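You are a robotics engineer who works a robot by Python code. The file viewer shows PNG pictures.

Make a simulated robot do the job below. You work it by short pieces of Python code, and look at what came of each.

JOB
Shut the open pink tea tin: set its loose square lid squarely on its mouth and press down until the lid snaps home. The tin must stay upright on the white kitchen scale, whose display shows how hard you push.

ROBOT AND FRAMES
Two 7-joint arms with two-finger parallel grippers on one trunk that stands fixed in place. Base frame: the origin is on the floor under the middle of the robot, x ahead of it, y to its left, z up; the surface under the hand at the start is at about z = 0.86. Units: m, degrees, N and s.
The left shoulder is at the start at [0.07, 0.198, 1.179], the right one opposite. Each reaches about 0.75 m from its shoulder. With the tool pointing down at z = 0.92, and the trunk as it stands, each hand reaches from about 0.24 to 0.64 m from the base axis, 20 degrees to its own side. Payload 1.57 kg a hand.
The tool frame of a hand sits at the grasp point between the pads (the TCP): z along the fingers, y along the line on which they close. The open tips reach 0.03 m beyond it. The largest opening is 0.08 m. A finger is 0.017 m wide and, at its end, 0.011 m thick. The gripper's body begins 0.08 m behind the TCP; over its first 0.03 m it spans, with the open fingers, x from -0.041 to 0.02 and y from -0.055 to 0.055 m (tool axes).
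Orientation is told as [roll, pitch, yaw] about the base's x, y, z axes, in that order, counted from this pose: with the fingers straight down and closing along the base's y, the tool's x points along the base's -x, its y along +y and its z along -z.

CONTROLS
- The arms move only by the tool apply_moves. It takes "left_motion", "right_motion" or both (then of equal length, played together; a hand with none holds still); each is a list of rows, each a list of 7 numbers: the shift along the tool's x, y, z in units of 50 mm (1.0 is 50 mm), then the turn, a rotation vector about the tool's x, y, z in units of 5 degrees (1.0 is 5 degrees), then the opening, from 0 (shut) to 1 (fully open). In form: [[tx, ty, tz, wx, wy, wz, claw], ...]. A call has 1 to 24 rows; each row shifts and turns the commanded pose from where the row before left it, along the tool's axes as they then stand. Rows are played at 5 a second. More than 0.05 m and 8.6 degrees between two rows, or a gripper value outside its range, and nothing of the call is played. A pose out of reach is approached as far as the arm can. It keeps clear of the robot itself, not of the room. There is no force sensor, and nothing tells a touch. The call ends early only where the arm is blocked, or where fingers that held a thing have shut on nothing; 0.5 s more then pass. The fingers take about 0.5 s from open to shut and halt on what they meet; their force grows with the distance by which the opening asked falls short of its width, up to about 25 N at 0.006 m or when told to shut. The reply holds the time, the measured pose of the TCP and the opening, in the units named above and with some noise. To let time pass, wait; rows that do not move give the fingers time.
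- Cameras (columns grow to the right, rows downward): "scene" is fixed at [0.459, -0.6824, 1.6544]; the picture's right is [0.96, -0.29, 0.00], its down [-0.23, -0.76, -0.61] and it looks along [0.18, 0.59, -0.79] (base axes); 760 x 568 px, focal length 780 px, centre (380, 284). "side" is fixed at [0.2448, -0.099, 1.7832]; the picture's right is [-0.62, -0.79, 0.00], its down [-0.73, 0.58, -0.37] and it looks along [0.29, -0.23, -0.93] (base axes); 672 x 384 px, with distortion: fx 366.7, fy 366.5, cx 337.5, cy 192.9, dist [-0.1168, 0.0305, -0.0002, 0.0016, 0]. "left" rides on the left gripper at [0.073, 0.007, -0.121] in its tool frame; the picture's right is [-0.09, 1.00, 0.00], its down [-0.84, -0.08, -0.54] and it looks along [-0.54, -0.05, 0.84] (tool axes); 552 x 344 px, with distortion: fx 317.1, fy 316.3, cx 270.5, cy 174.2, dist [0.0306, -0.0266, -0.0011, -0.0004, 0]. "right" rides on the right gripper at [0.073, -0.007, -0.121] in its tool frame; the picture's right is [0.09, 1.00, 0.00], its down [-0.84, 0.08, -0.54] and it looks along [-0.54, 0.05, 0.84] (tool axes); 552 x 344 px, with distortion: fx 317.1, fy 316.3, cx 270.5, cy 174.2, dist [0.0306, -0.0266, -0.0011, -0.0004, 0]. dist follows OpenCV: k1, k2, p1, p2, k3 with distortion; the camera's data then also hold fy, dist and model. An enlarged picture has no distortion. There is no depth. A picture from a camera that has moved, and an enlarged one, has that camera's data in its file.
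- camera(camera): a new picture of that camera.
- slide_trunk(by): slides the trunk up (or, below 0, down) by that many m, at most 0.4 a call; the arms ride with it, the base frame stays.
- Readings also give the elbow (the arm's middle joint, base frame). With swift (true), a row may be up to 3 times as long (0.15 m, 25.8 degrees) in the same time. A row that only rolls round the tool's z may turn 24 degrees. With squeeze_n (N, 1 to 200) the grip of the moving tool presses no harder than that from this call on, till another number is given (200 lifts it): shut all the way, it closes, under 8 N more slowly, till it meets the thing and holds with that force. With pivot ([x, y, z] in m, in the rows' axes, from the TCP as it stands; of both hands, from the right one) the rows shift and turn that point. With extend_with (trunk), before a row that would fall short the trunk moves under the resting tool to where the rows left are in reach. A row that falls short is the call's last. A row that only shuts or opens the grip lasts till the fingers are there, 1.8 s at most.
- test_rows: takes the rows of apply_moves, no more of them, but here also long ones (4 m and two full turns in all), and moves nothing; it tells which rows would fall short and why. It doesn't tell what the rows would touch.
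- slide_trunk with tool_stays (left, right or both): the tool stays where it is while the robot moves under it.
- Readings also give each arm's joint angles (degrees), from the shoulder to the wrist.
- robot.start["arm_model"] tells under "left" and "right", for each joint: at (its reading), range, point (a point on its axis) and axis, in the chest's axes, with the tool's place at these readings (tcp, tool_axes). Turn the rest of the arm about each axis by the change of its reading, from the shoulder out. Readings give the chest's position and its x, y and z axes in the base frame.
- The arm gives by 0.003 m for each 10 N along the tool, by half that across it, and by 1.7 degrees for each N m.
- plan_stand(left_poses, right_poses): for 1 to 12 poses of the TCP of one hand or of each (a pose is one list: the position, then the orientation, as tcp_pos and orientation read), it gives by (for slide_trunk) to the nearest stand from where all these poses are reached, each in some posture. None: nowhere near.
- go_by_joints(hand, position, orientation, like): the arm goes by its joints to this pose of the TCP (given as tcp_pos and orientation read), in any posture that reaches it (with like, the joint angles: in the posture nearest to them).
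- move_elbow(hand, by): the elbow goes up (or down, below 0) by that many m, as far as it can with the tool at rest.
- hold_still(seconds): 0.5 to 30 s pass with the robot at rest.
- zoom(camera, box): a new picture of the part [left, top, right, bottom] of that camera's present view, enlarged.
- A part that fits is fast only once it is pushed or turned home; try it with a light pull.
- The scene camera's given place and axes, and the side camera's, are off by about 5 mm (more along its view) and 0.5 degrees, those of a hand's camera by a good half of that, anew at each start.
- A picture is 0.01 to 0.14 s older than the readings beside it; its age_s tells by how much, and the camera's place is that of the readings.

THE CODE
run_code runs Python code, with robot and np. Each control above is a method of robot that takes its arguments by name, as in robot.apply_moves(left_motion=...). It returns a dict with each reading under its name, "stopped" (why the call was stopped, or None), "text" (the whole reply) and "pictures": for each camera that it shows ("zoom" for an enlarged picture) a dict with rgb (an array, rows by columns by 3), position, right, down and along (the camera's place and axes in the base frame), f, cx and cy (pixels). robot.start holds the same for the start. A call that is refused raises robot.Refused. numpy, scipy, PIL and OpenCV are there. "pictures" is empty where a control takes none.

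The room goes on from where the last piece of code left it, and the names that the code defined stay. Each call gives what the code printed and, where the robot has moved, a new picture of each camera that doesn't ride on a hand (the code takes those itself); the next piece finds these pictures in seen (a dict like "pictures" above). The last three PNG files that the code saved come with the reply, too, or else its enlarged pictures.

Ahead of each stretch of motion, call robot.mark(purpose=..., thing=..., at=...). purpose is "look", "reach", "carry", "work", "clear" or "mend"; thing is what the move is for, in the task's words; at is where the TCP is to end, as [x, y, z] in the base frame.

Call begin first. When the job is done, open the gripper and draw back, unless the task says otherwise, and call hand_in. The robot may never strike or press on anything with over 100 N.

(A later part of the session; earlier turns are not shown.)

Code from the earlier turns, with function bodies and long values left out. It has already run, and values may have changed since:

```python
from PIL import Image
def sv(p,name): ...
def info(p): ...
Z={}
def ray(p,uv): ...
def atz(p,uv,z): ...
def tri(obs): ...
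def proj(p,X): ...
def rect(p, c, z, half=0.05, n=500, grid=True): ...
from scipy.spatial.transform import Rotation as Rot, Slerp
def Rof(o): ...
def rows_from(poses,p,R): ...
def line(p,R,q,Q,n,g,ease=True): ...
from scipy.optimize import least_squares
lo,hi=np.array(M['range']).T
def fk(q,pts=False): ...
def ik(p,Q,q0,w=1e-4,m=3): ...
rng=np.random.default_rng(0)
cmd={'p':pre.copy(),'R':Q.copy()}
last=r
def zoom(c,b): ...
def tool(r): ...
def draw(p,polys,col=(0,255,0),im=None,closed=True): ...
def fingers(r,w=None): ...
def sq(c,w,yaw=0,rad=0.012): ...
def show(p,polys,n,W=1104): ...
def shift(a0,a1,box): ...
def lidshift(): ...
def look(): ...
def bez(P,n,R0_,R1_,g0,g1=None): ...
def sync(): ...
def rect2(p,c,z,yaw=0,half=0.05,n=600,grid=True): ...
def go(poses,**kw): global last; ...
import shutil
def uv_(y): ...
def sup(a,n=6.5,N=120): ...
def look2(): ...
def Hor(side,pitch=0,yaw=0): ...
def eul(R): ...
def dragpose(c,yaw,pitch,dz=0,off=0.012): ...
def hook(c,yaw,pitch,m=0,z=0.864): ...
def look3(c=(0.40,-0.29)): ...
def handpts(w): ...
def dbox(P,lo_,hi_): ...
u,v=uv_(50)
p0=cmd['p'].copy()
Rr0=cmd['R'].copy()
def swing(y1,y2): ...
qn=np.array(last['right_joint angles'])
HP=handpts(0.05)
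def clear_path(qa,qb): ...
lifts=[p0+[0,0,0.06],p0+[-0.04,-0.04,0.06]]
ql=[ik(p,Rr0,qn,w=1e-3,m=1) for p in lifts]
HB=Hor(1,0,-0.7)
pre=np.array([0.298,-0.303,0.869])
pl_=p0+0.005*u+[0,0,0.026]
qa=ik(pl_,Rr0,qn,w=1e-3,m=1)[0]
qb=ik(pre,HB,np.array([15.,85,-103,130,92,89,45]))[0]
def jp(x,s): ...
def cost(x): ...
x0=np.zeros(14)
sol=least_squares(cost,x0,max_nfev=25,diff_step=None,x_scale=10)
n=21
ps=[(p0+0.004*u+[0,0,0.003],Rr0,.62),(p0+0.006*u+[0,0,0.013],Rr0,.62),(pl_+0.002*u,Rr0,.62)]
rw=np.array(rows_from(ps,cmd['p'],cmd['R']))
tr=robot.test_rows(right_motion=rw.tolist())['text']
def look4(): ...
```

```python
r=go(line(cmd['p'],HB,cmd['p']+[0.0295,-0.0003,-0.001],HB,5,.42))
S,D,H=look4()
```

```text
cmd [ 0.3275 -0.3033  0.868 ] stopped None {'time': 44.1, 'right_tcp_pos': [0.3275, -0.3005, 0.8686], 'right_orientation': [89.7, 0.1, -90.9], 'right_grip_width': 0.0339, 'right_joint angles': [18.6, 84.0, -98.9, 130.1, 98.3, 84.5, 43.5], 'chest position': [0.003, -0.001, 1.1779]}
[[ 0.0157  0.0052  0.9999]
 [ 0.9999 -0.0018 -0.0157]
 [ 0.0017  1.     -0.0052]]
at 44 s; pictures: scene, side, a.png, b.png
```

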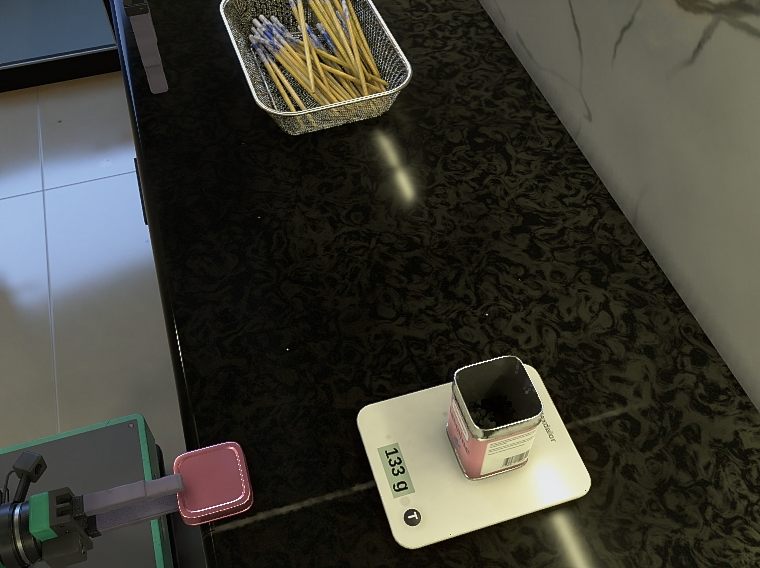

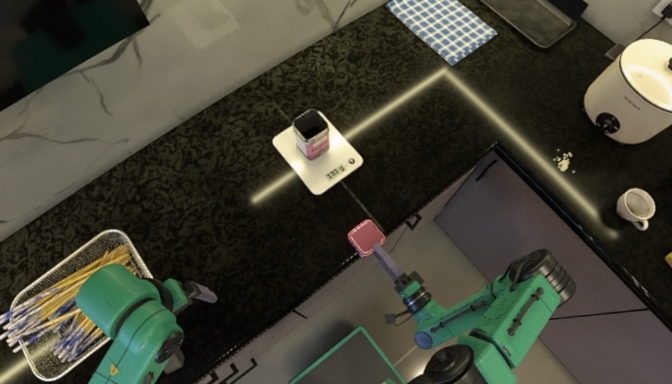

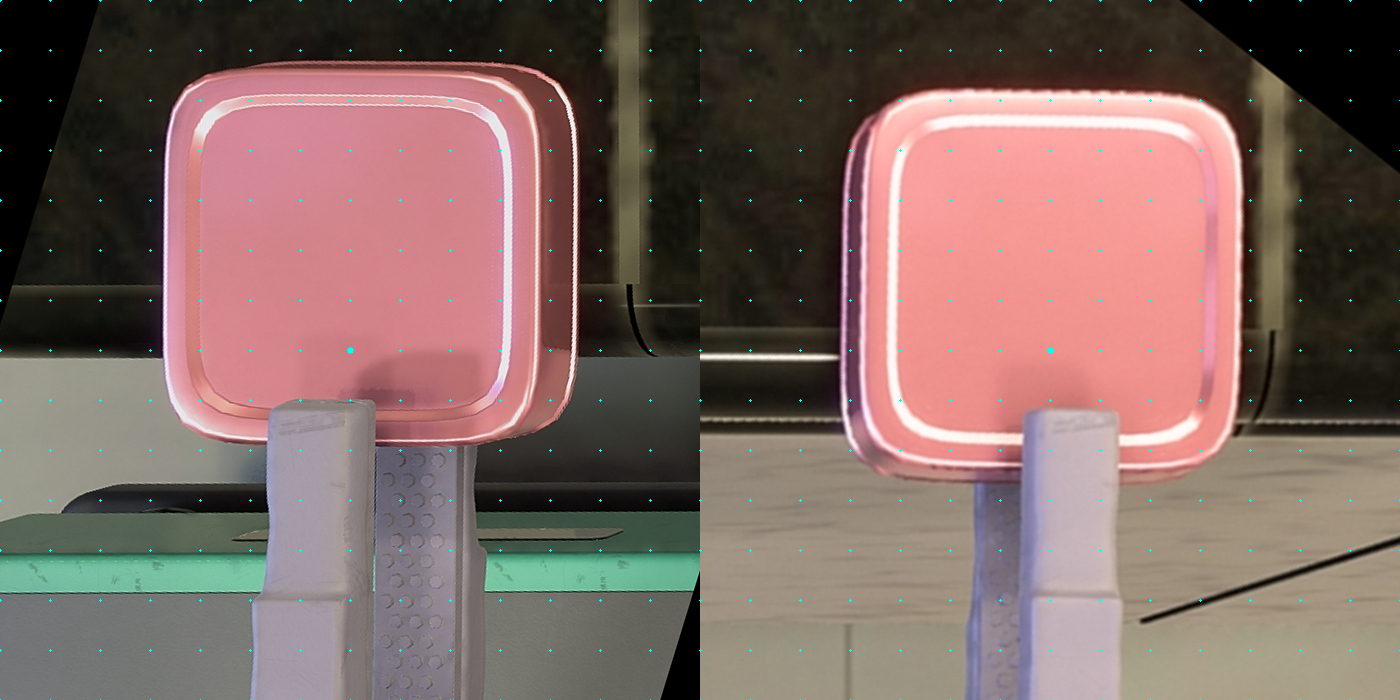

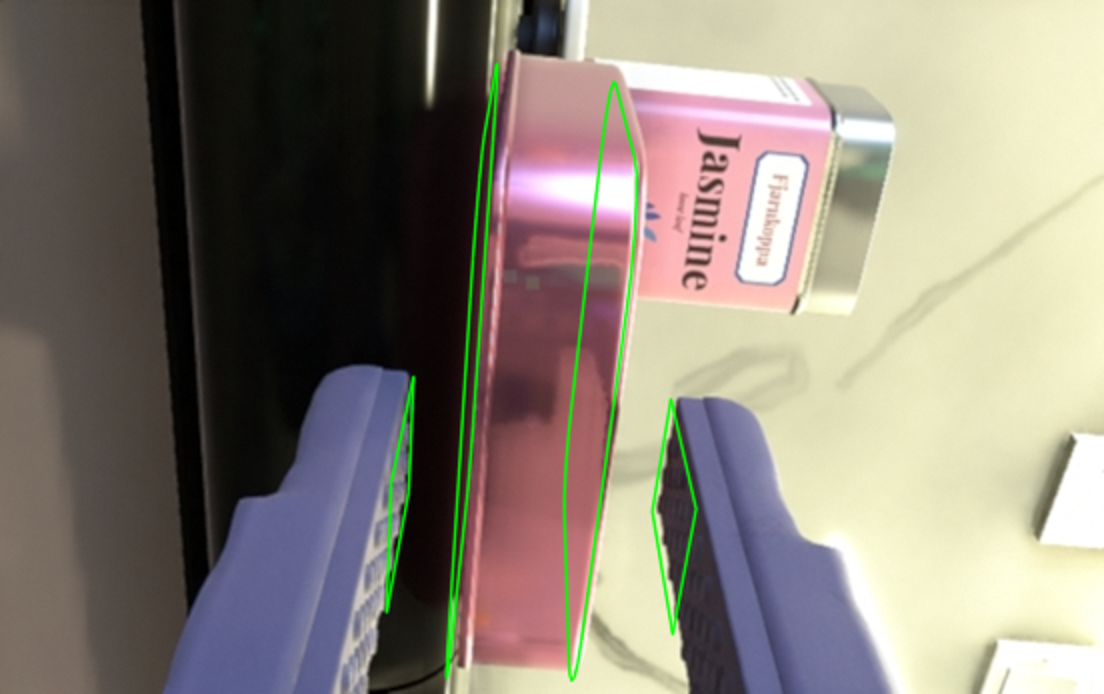

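```python
r=go([(cmd['p']+[0,0,0.0007],HB,.30),(cmd['p']+[0,0,0.0007],HB,0)],squeeze_n=16)
S,D,Hp0=look4();rp0=last;shutil.copy('b.png','c.png')
if 0.014<last['right_grip_width']<0.022:
    robot.mark(purpose='carry',thing='loose square lid',at=[0.606,-0.35,1.01])
    r=go(line(cmd['p'],HB,cmd['p']+[0,0,0.003],HB,1,0))
    Hp1=zoom('right',[150,20,400,200])
    last=robot.hold_still(seconds=4);print(last['right_grip_width'],last['right_tcp_pos'])
    S,D,Hp2=look4()
```

```text
cmd [ 0.3275 -0.3033  0.8687] stopped None {'time': 45.5, 'right_tcp_pos': [0.3276, -0.3018, 0.8689], 'right_orientation': [90.0, 0.0, -90.8], 'right_grip_width': 0.0173, 'right_joint angles': [18.5, 84.2, -98.8, 130.2, 98.2, 84.6, 43.6], 'chest position': [0.003, -0.001, 1.1779]}
[[ 0.014   0.      0.9999]
 [ 0.9999  0.     -0.014 ]
 [-0.      1.     -0.    ]]
cmd [ 0.3275 -0.3033  0.8717] stopped None {'time': 46.0, 'right_tcp_pos': [0.328, -0.3023, 0.8715], 'right_orientation': [90.0, 0.1, -90.8], 'right_grip_width': 0.0173, 'right_joint angles': [18.6, 84.7, -98.8, 130.8, 98.3, 84.5, 43.6], 'chest position': [0.0029, -0.001, 1.1779]}
0.0173 [0.3281, -0.3024, 0.8714]
[[ 0.014   0.      0.9999]
 [ 0.9999  0.     -0.014 ]
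 [-0.      1.     -0.    ]]
at 50 s; pictures: scene, side, c.png, a.png, b.png
```

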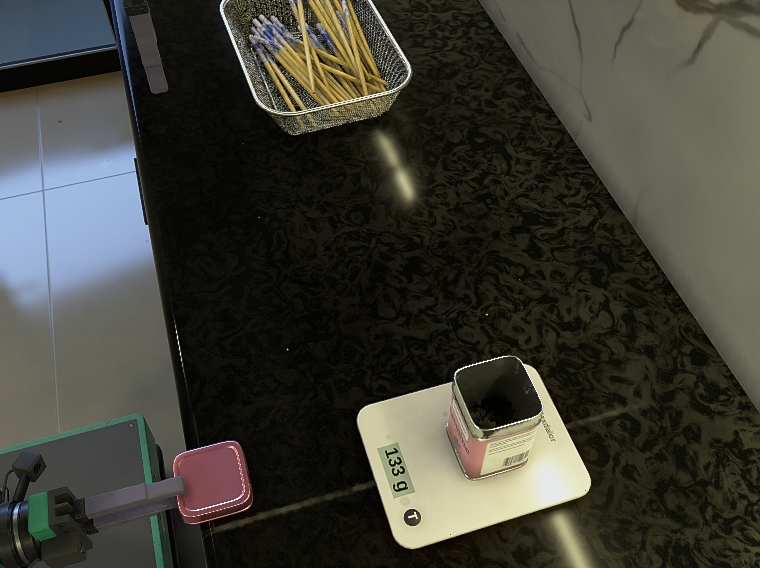

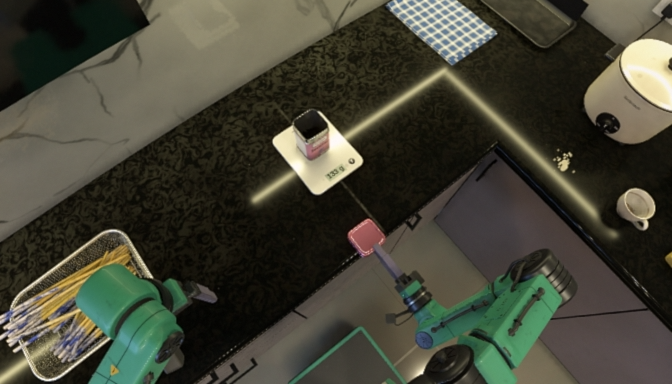

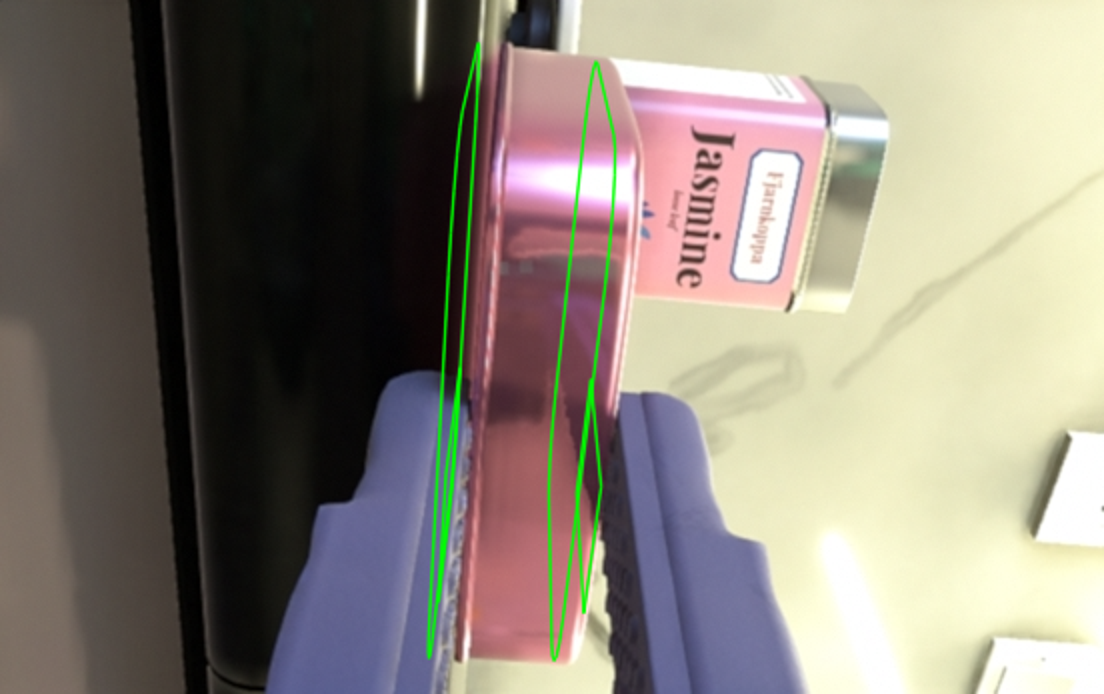

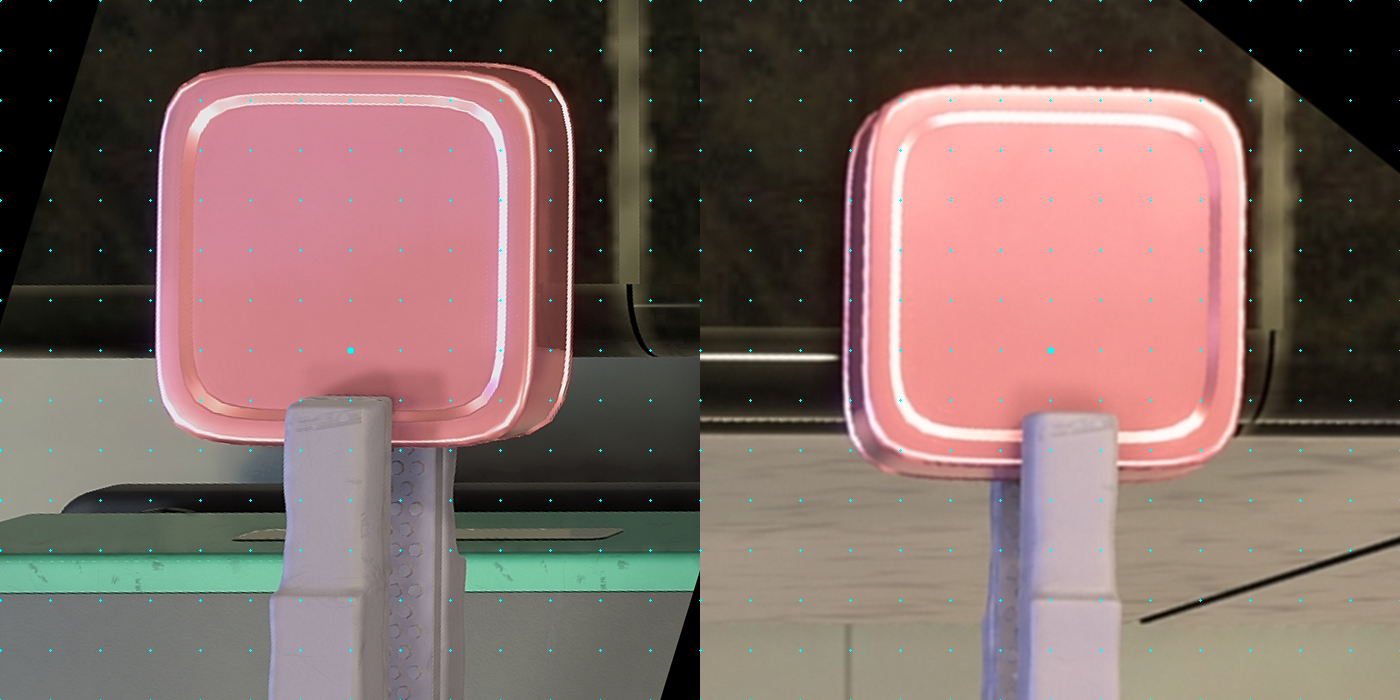

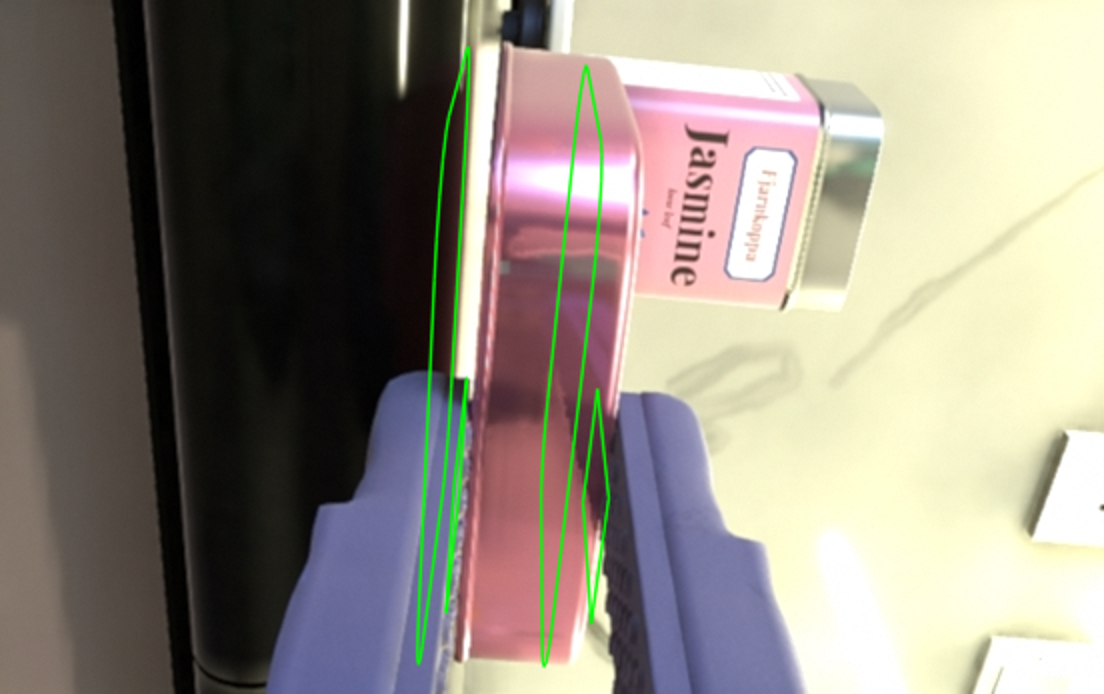

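```python
print(shift(Hp1['rgb'],Hp2['rgb'],(255,30,305,170)))
HT=Hor(1,0,0.1)
ps=bez([cmd['p'],cmd['p']+[-0.002,0,0.09],[0.43,-0.33,1.04],[0.55,-0.35,1.04],[0.604,-0.351,1.02]],22,HB,HT,0)
HPc=handpts(0.018)
for p,R,_ in ps:
    P=p+HPc@R.T;L_=p+np.array([[x,-.009,z] for x in(-.041,.041) for z in (.017,.06,.099)])@R.T
    print(p.round(3),round(dbox(P,[.362,-2,0],[2,2,.8585]),3),round(dbox(np.r_[P,L_],[.64,-.39,0],[.72,-.31,.994]),3))
tr=robot.test_rows(right_motion=rows_from(ps+[(np.array([0.625,-0.35,0.985]),HT,0)],cmd['p'],cmd['R']))['text'];print(tr)
TB=[400,320,590,490];DB=[282,98,356,180]
Z['s_tin1']=zoom('scene',TB);Z['d_tin1']=zoom('side',DB)
def look5():
    S=zoom('scene',TB);D=zoom('side',DB);H=zoom('right',[130,10,400,190])
    sv(S,'a.png');show(D,[],'b')
    Image.fromarray(np.rot90(H['rgb'],1)).resize((868,1380),Image.BICUBIC).crop((0,330,868,1300)).save('c.png')
    return S,D,H
if 'short' not in tr:
    robot.mark(purpose='carry',thing='loose square lid',at=[0.607,-0.35,1.003])
    r=go(ps)
    S,D,H=look5()
```

```text
(0.998, array([-0.5718, -0.0144], dtype=float32))
[ 0.328 -0.303  0.877] 0.004 0.214
[ 0.328 -0.304  0.886] 0.008 0.213
[ 0.33  -0.304  0.897] 0.019 0.211
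[ 0.334 -0.305  0.91 ] 0.032 0.207
[ 0.34  -0.307  0.925] 0.047 0.201
[ 0.35  -0.309  0.941] 0.058 0.192
[ 0.362 -0.312  0.956] 0.073 0.179
[ 0.377 -0.315  0.971] 0.083 0.164
[ 0.396 -0.319  0.985] 0.081 0.146
[ 0.416 -0.324  0.998] 0.084 0.125
[ 0.438 -0.328  1.009] 0.09 0.103
[ 0.461 -0.332  1.017] 0.099 0.081
[ 0.484 -0.336  1.023] 0.105 0.06
[ 0.506 -0.34   1.027] 0.109 0.042
[ 0.527 -0.343  1.029] 0.111 0.03
[ 0.546 -0.346  1.03 ] 0.111 0.027
[ 0.562 -0.348  1.029] 0.11 0.026
[ 0.576 -0.349  1.027] 0.109 0.024
[ 0.586 -0.35   1.025] 0.107 0.022
[ 0.595 -0.351  1.023] 0.105 0.018
[ 0.6   -0.351  1.021] 0.103 0.012
[ 0.604 -0.351  1.02 ] 0.101 0.008
every row is in reach
cmd [ 0.604 -0.351  1.02 ] stopped None {'time': 57.0, 'right_tcp_pos': [0.6042, -0.3507, 1.021], 'right_orientation': [89.9, 0.2, -90.1], 'right_grip_width': 0.0173, 'right_joint angles': [6.1, 13.7, 9.3, 106.3, 26.3, -24.4, 78.7], 'chest position': [0.0031, -0.0008, 1.179]}
at 57 s; pictures: scene, side, a.png, b.png, c.png
```

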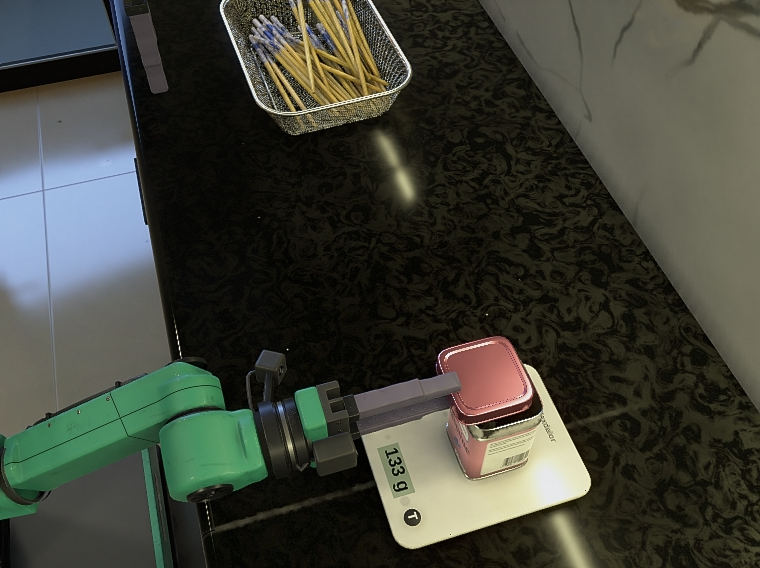

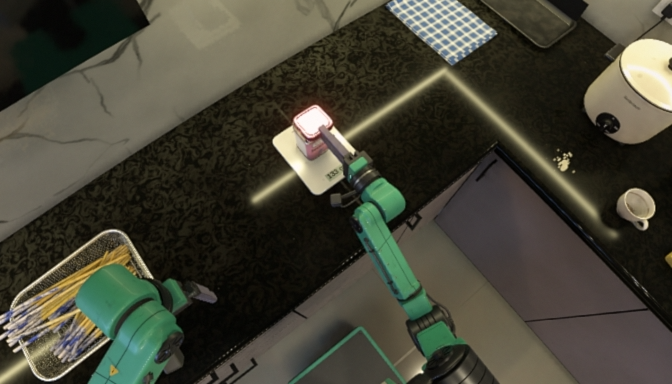

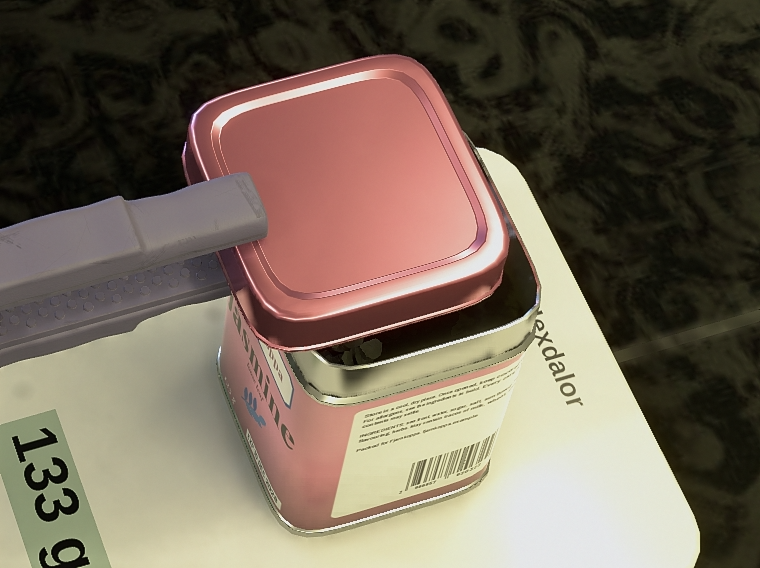

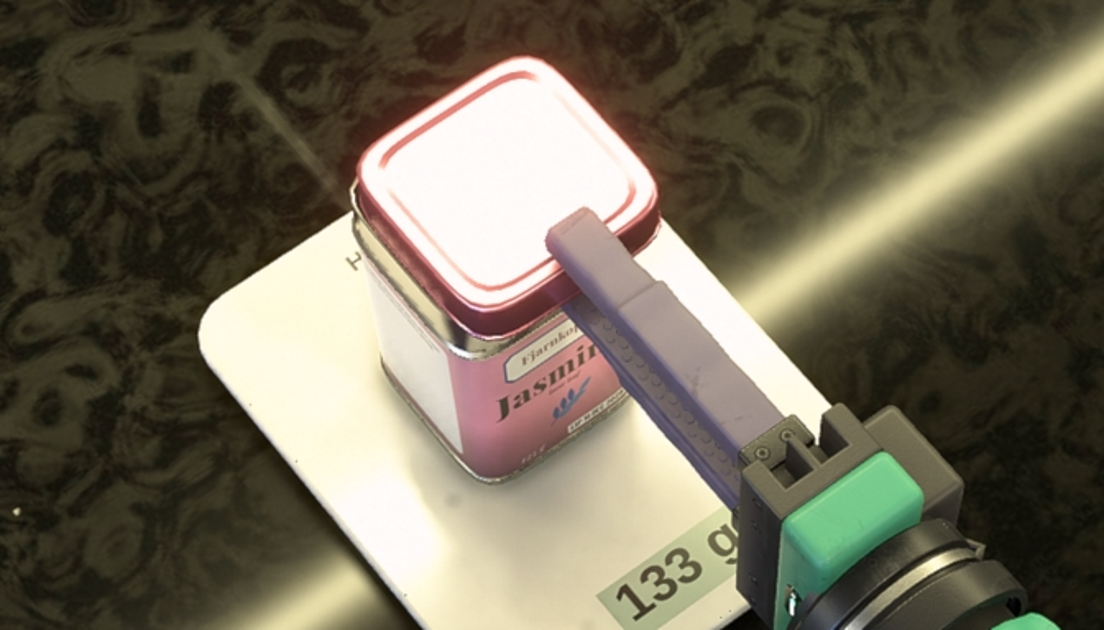

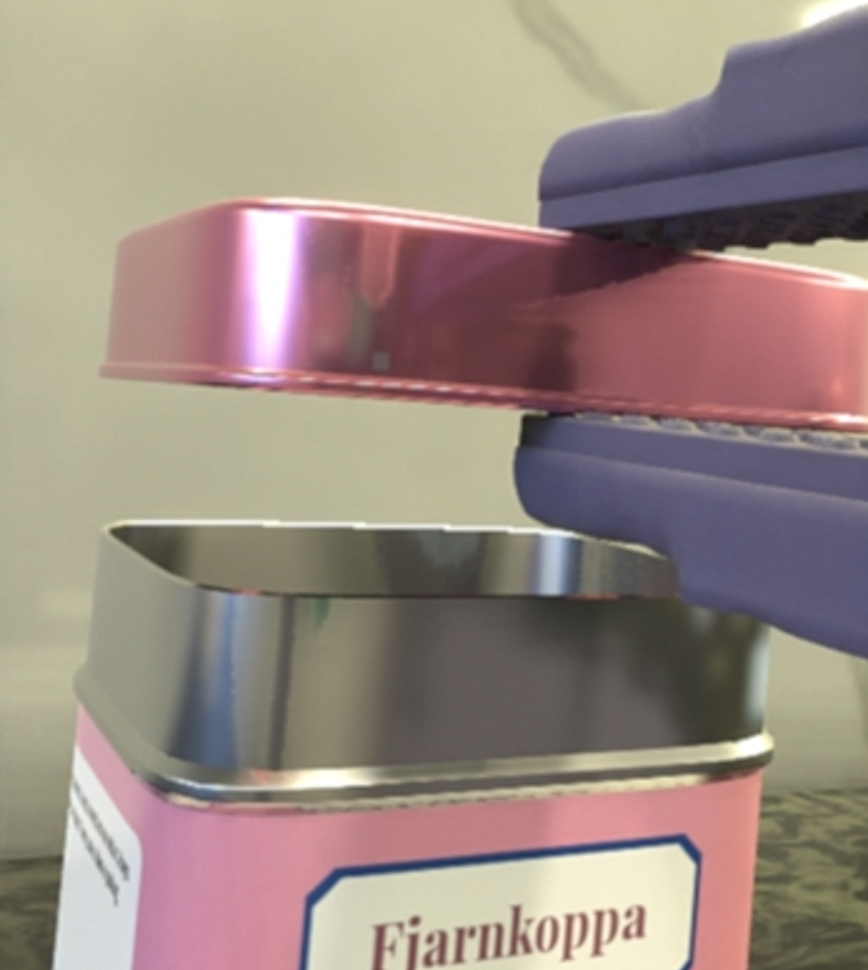

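```python
TC=(0.679,-0.353)
def cmp(S,D,z,name='a'):
    Image.fromarray(np.vstack([np.hstack([rect2(Z['s_tin1'],TC,0.9925,0,half=0.06,n=720),rect2(Z['d_tin1'],TC,0.9925,0,half=0.06,n=720)]),np.hstack([rect2(S,TC,z,0,half=0.06,n=720),rect2(D,TC,z,0,half=0.06,n=720)])])).save(name+'.png')
cmp(S,D,1.030)
Hh=zoom('right',[110,20,350,200])
def up(p,polys,n):
    im=draw(p,polys) if polys else p['rgb']
    Image.fromarray(np.rot90(im,1)).resize((868,1380),Image.BICUBIC).crop((0,200,868,1250)).save(n+'.png')
up(Hh,[sq([0.678,-0.351,0.9925],0.073,0,0.013),sq([0.6617,-0.3507,1.0118],0.078,0,0.015)],'b')
print(last['text'])
```

```text
time: 57.0
left_tcp_pos: [0.4306, 0.0872, 1.1514]
left_orientation: [0.1, 0.1, 0.1]
left_grip_width: 0.0799
left_joint angles: [114.6, 35.8, -82.6, 103.6, 115.3, -105.6, 72.8]
left_elbow: [0.2657, 0.3238, 1.2739]
right_tcp_pos: [0.6042, -0.3507, 1.021]
right_orientation: [89.9, 0.2, -90.1]
right_grip_width: 0.0173
right_joint angles: [6.1, 13.7, 9.3, 106.3, 26.3, -24.4, 78.7]
right_elbow: [0.1246, -0.2637, 0.9409]
right joints allow a turn about the tool's z of: [90.0, -360.0]
trunk travel left (down, up): [-0.753, 0.187]
chest position: [0.0031, -0.0008, 1.179]
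chest axes: [[1.0, 0.0, -0.0026], [0.0, 1.0, 0.0005], [0.0026, -0.0005, 1.0]]
at 57 s; pictures: a.png, b.png
```

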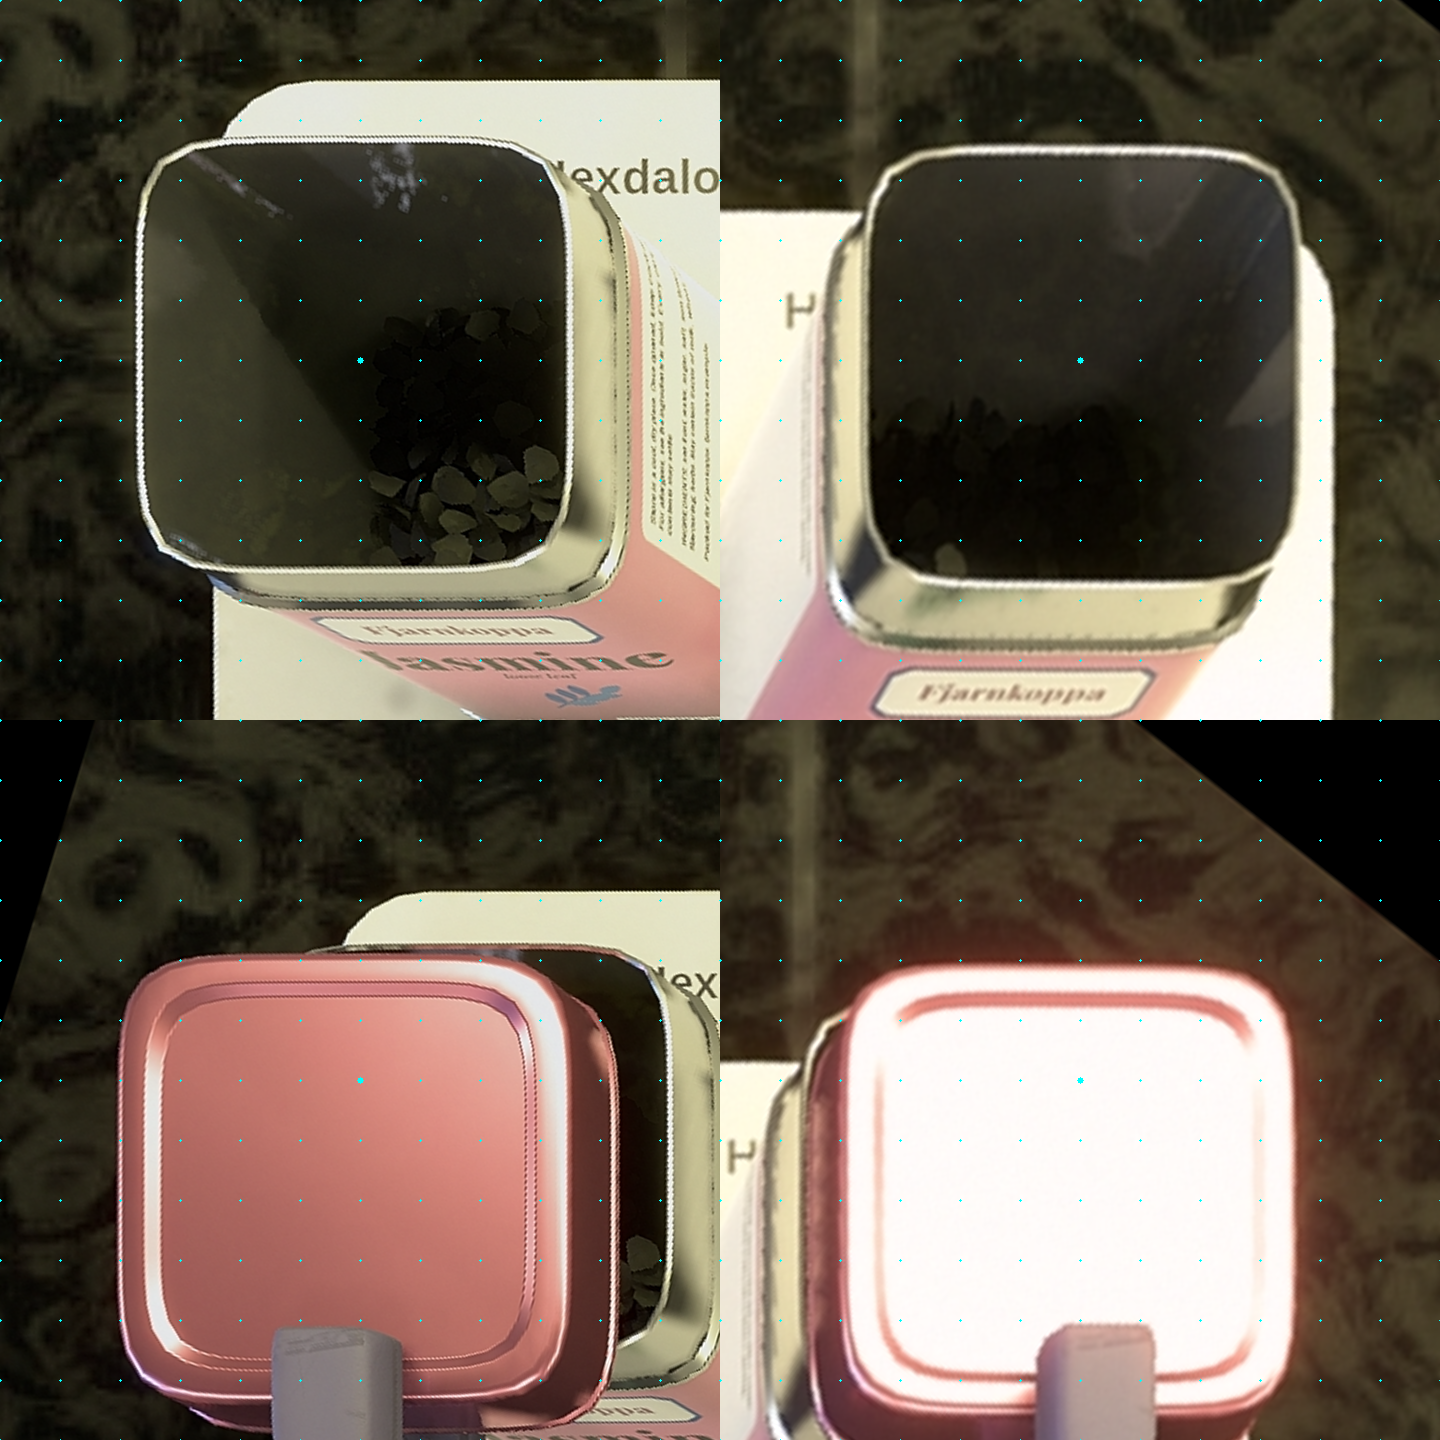

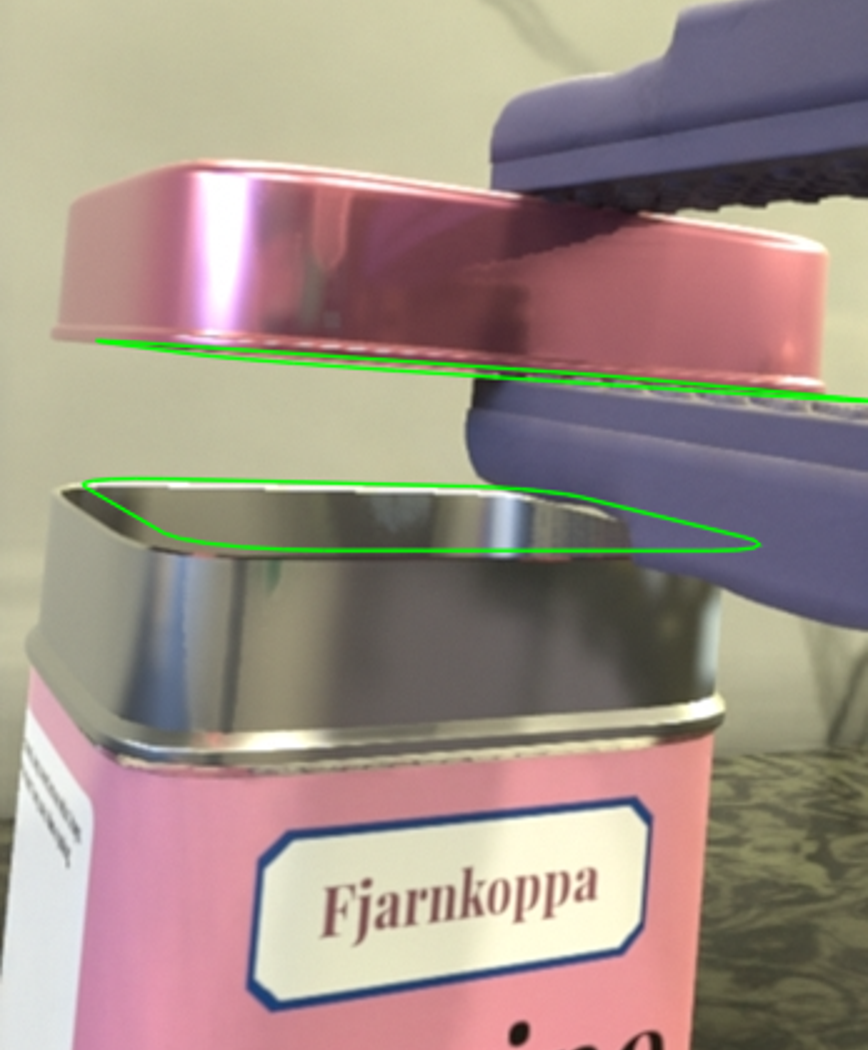

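```python
p0=cmd['p'].copy()
ps=[(p0+d,HT,0) for d in np.array([[0.0007,-0.001,-0.004],[0.0015,-0.002,-0.009],[0.002,-0.0023,-0.0135],[0.002,-0.0023,-0.016],[0.002,-0.0023,-0.017]])]
r=go(ps)
S,D,H=look5();cmp(S,D,last['right_tcp_pos'][2]+0.009,'b')
up(zoom('right',[110,20,350,200]),[],'c')
```

```text
cmd [ 0.606  -0.3533  1.003 ] stopped None {'time': 58.5, 'right_tcp_pos': [0.6058, -0.3532, 1.0057], 'right_orientation': [89.9, 0.2, -90.1], 'right_grip_width': 0.0173, 'right_joint angles': [5.2, 14.3, 8.7, 104.0, 28.0, -21.4, 77.3], 'chest position': [0.0031, -0.0007, 1.179]}
at 58 s; pictures: scene, side, a.png, b.png, c.png
```

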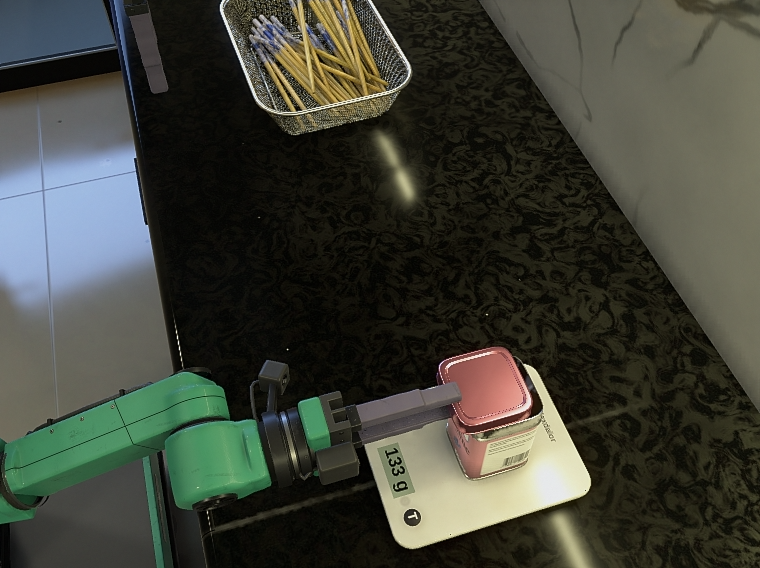

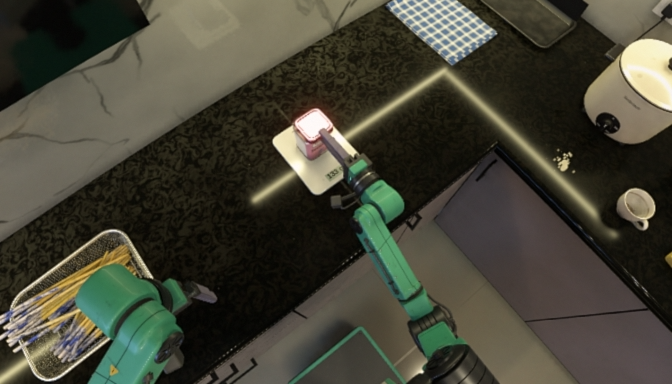

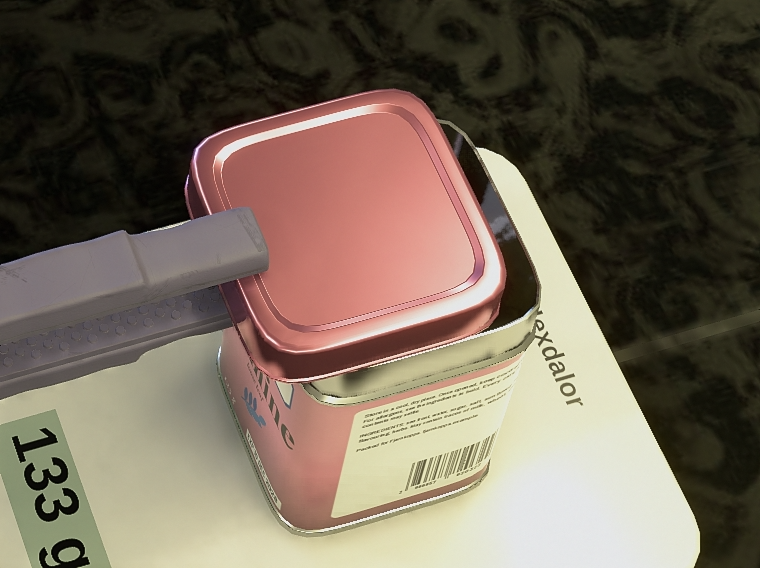

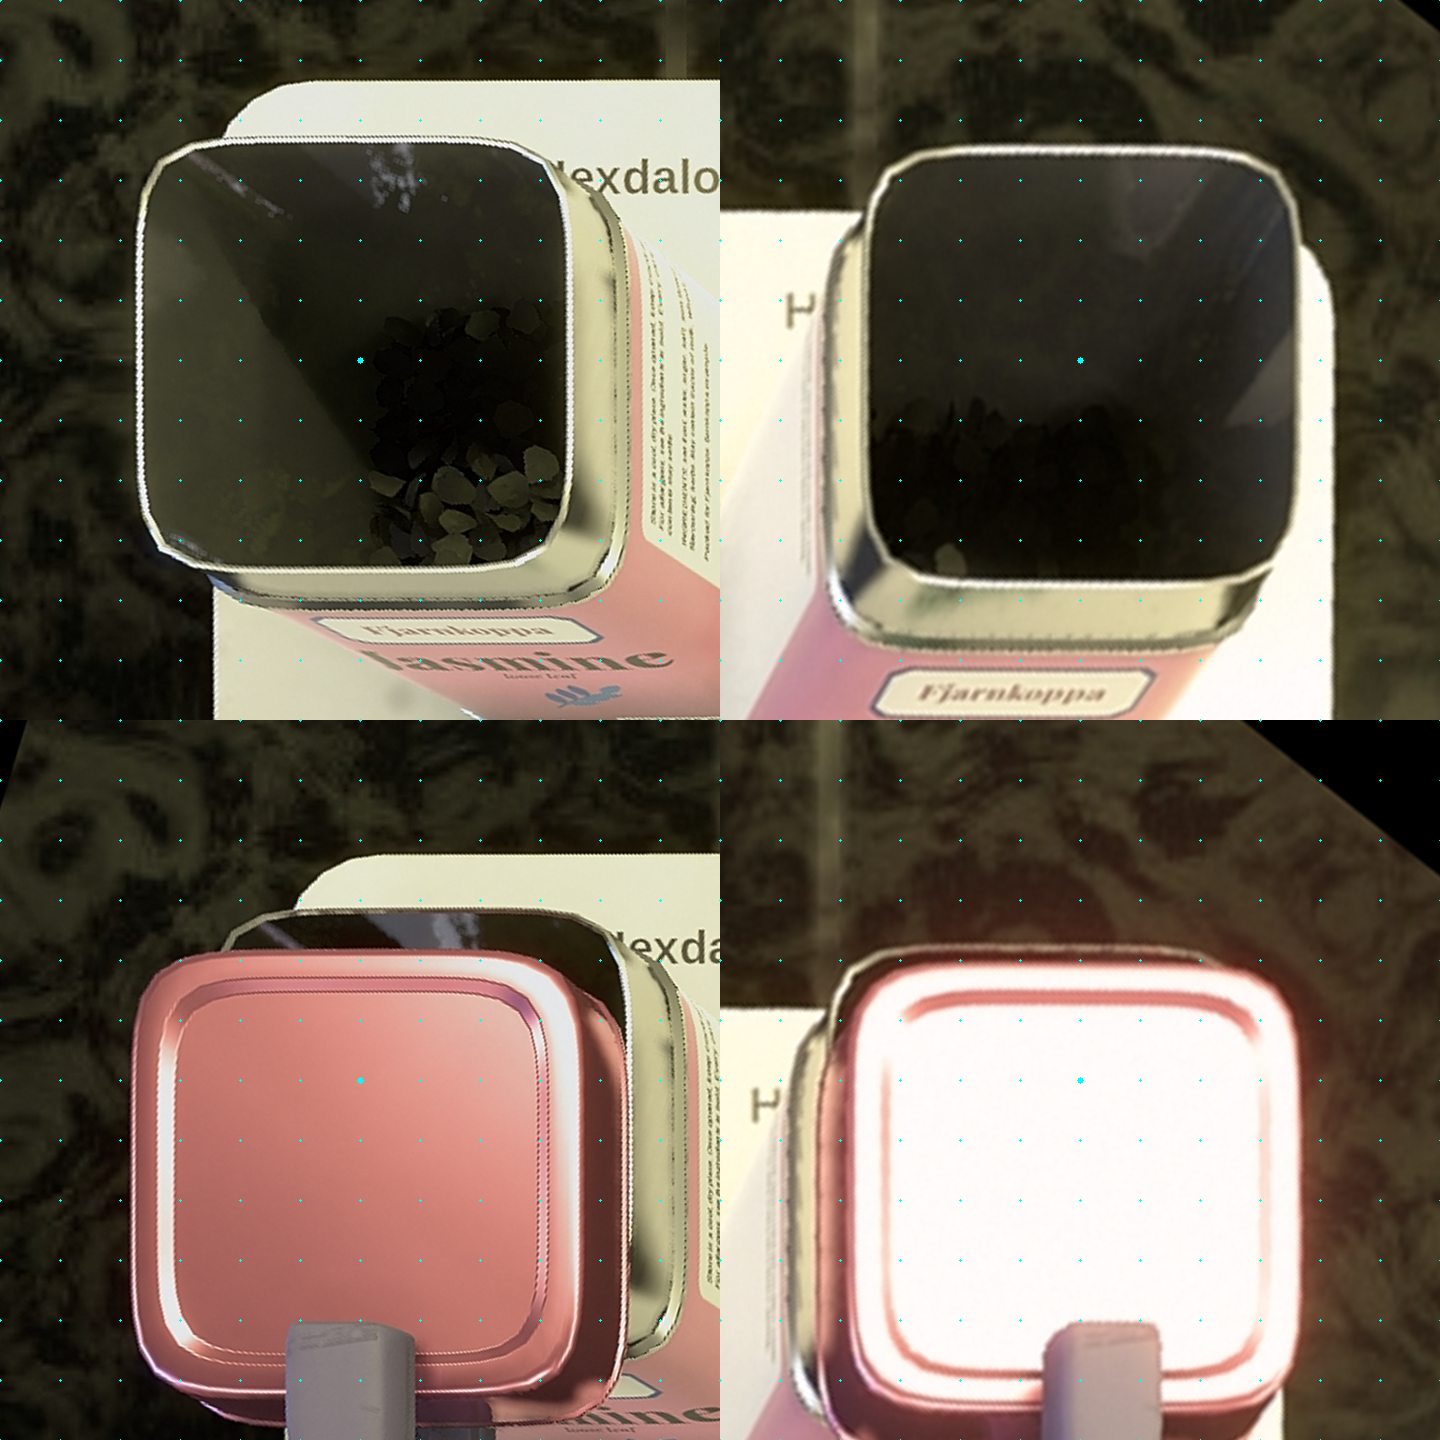

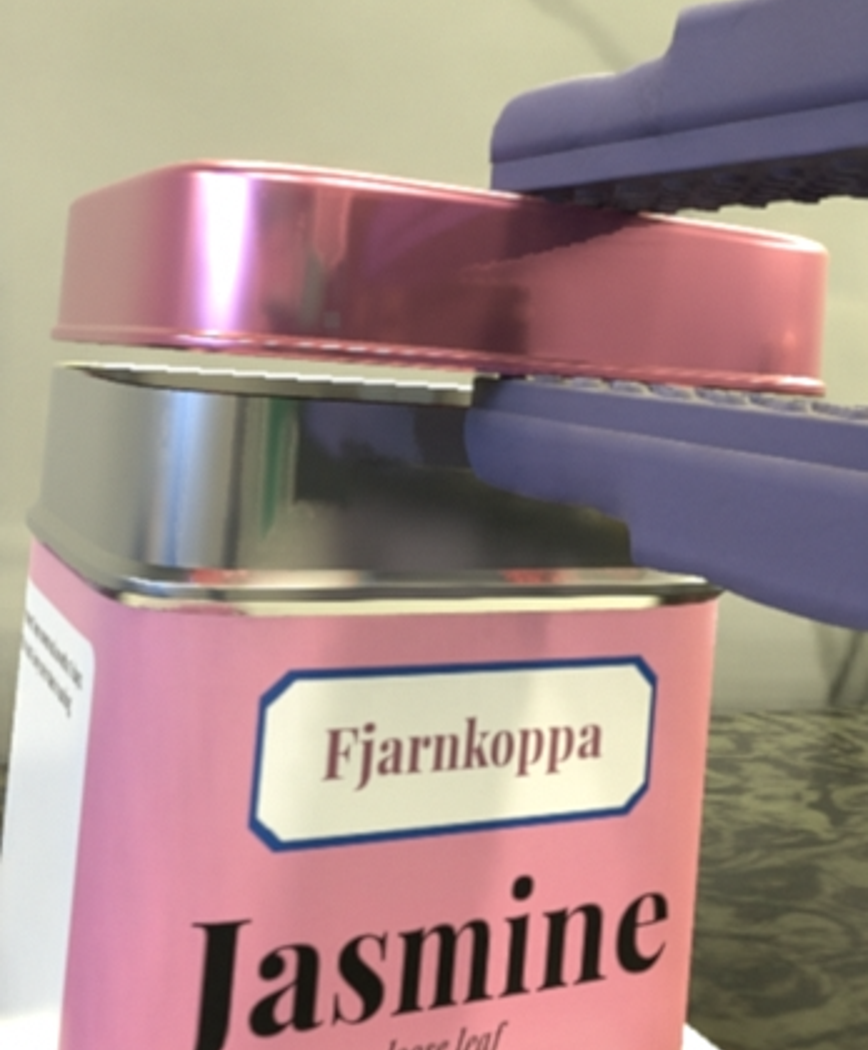

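```python
r=go(line(cmd['p'],HT,cmd['p']+[0.0025,-0.0008,-0.002],HT,2,0))
def look6(z=None):
    S,D,H=look5();z=last['right_tcp_pos'][2]+0.0082 if z is None else z
    im=np.hstack([rect2(S,(0.680,-0.35217),z,0,half=0.06,n=720),rect2(D,(0.67817,-0.3535),z,0,half=0.06,n=720)])
    Image.fromarray(im).save('b.png')
    H=zoom('right',[110,20,350,200]);up(H,[],'c');return S,D,H
S,D,H=look6()
```

```text
cmd [ 0.6085 -0.3541  1.001 ] stopped None {'time': 59.3, 'right_tcp_pos': [0.6093, -0.352, 1.0017], 'right_orientation': [89.9, 0.2, -90.1], 'right_grip_width': 0.0173, 'right_joint angles': [5.7, 14.7, 8.4, 102.8, 28.6, -20.7, 77.0], 'chest position': [0.0031, -0.0007, 1.179]}
at 59 s; pictures: scene, side, a.png, b.png, c.png
```

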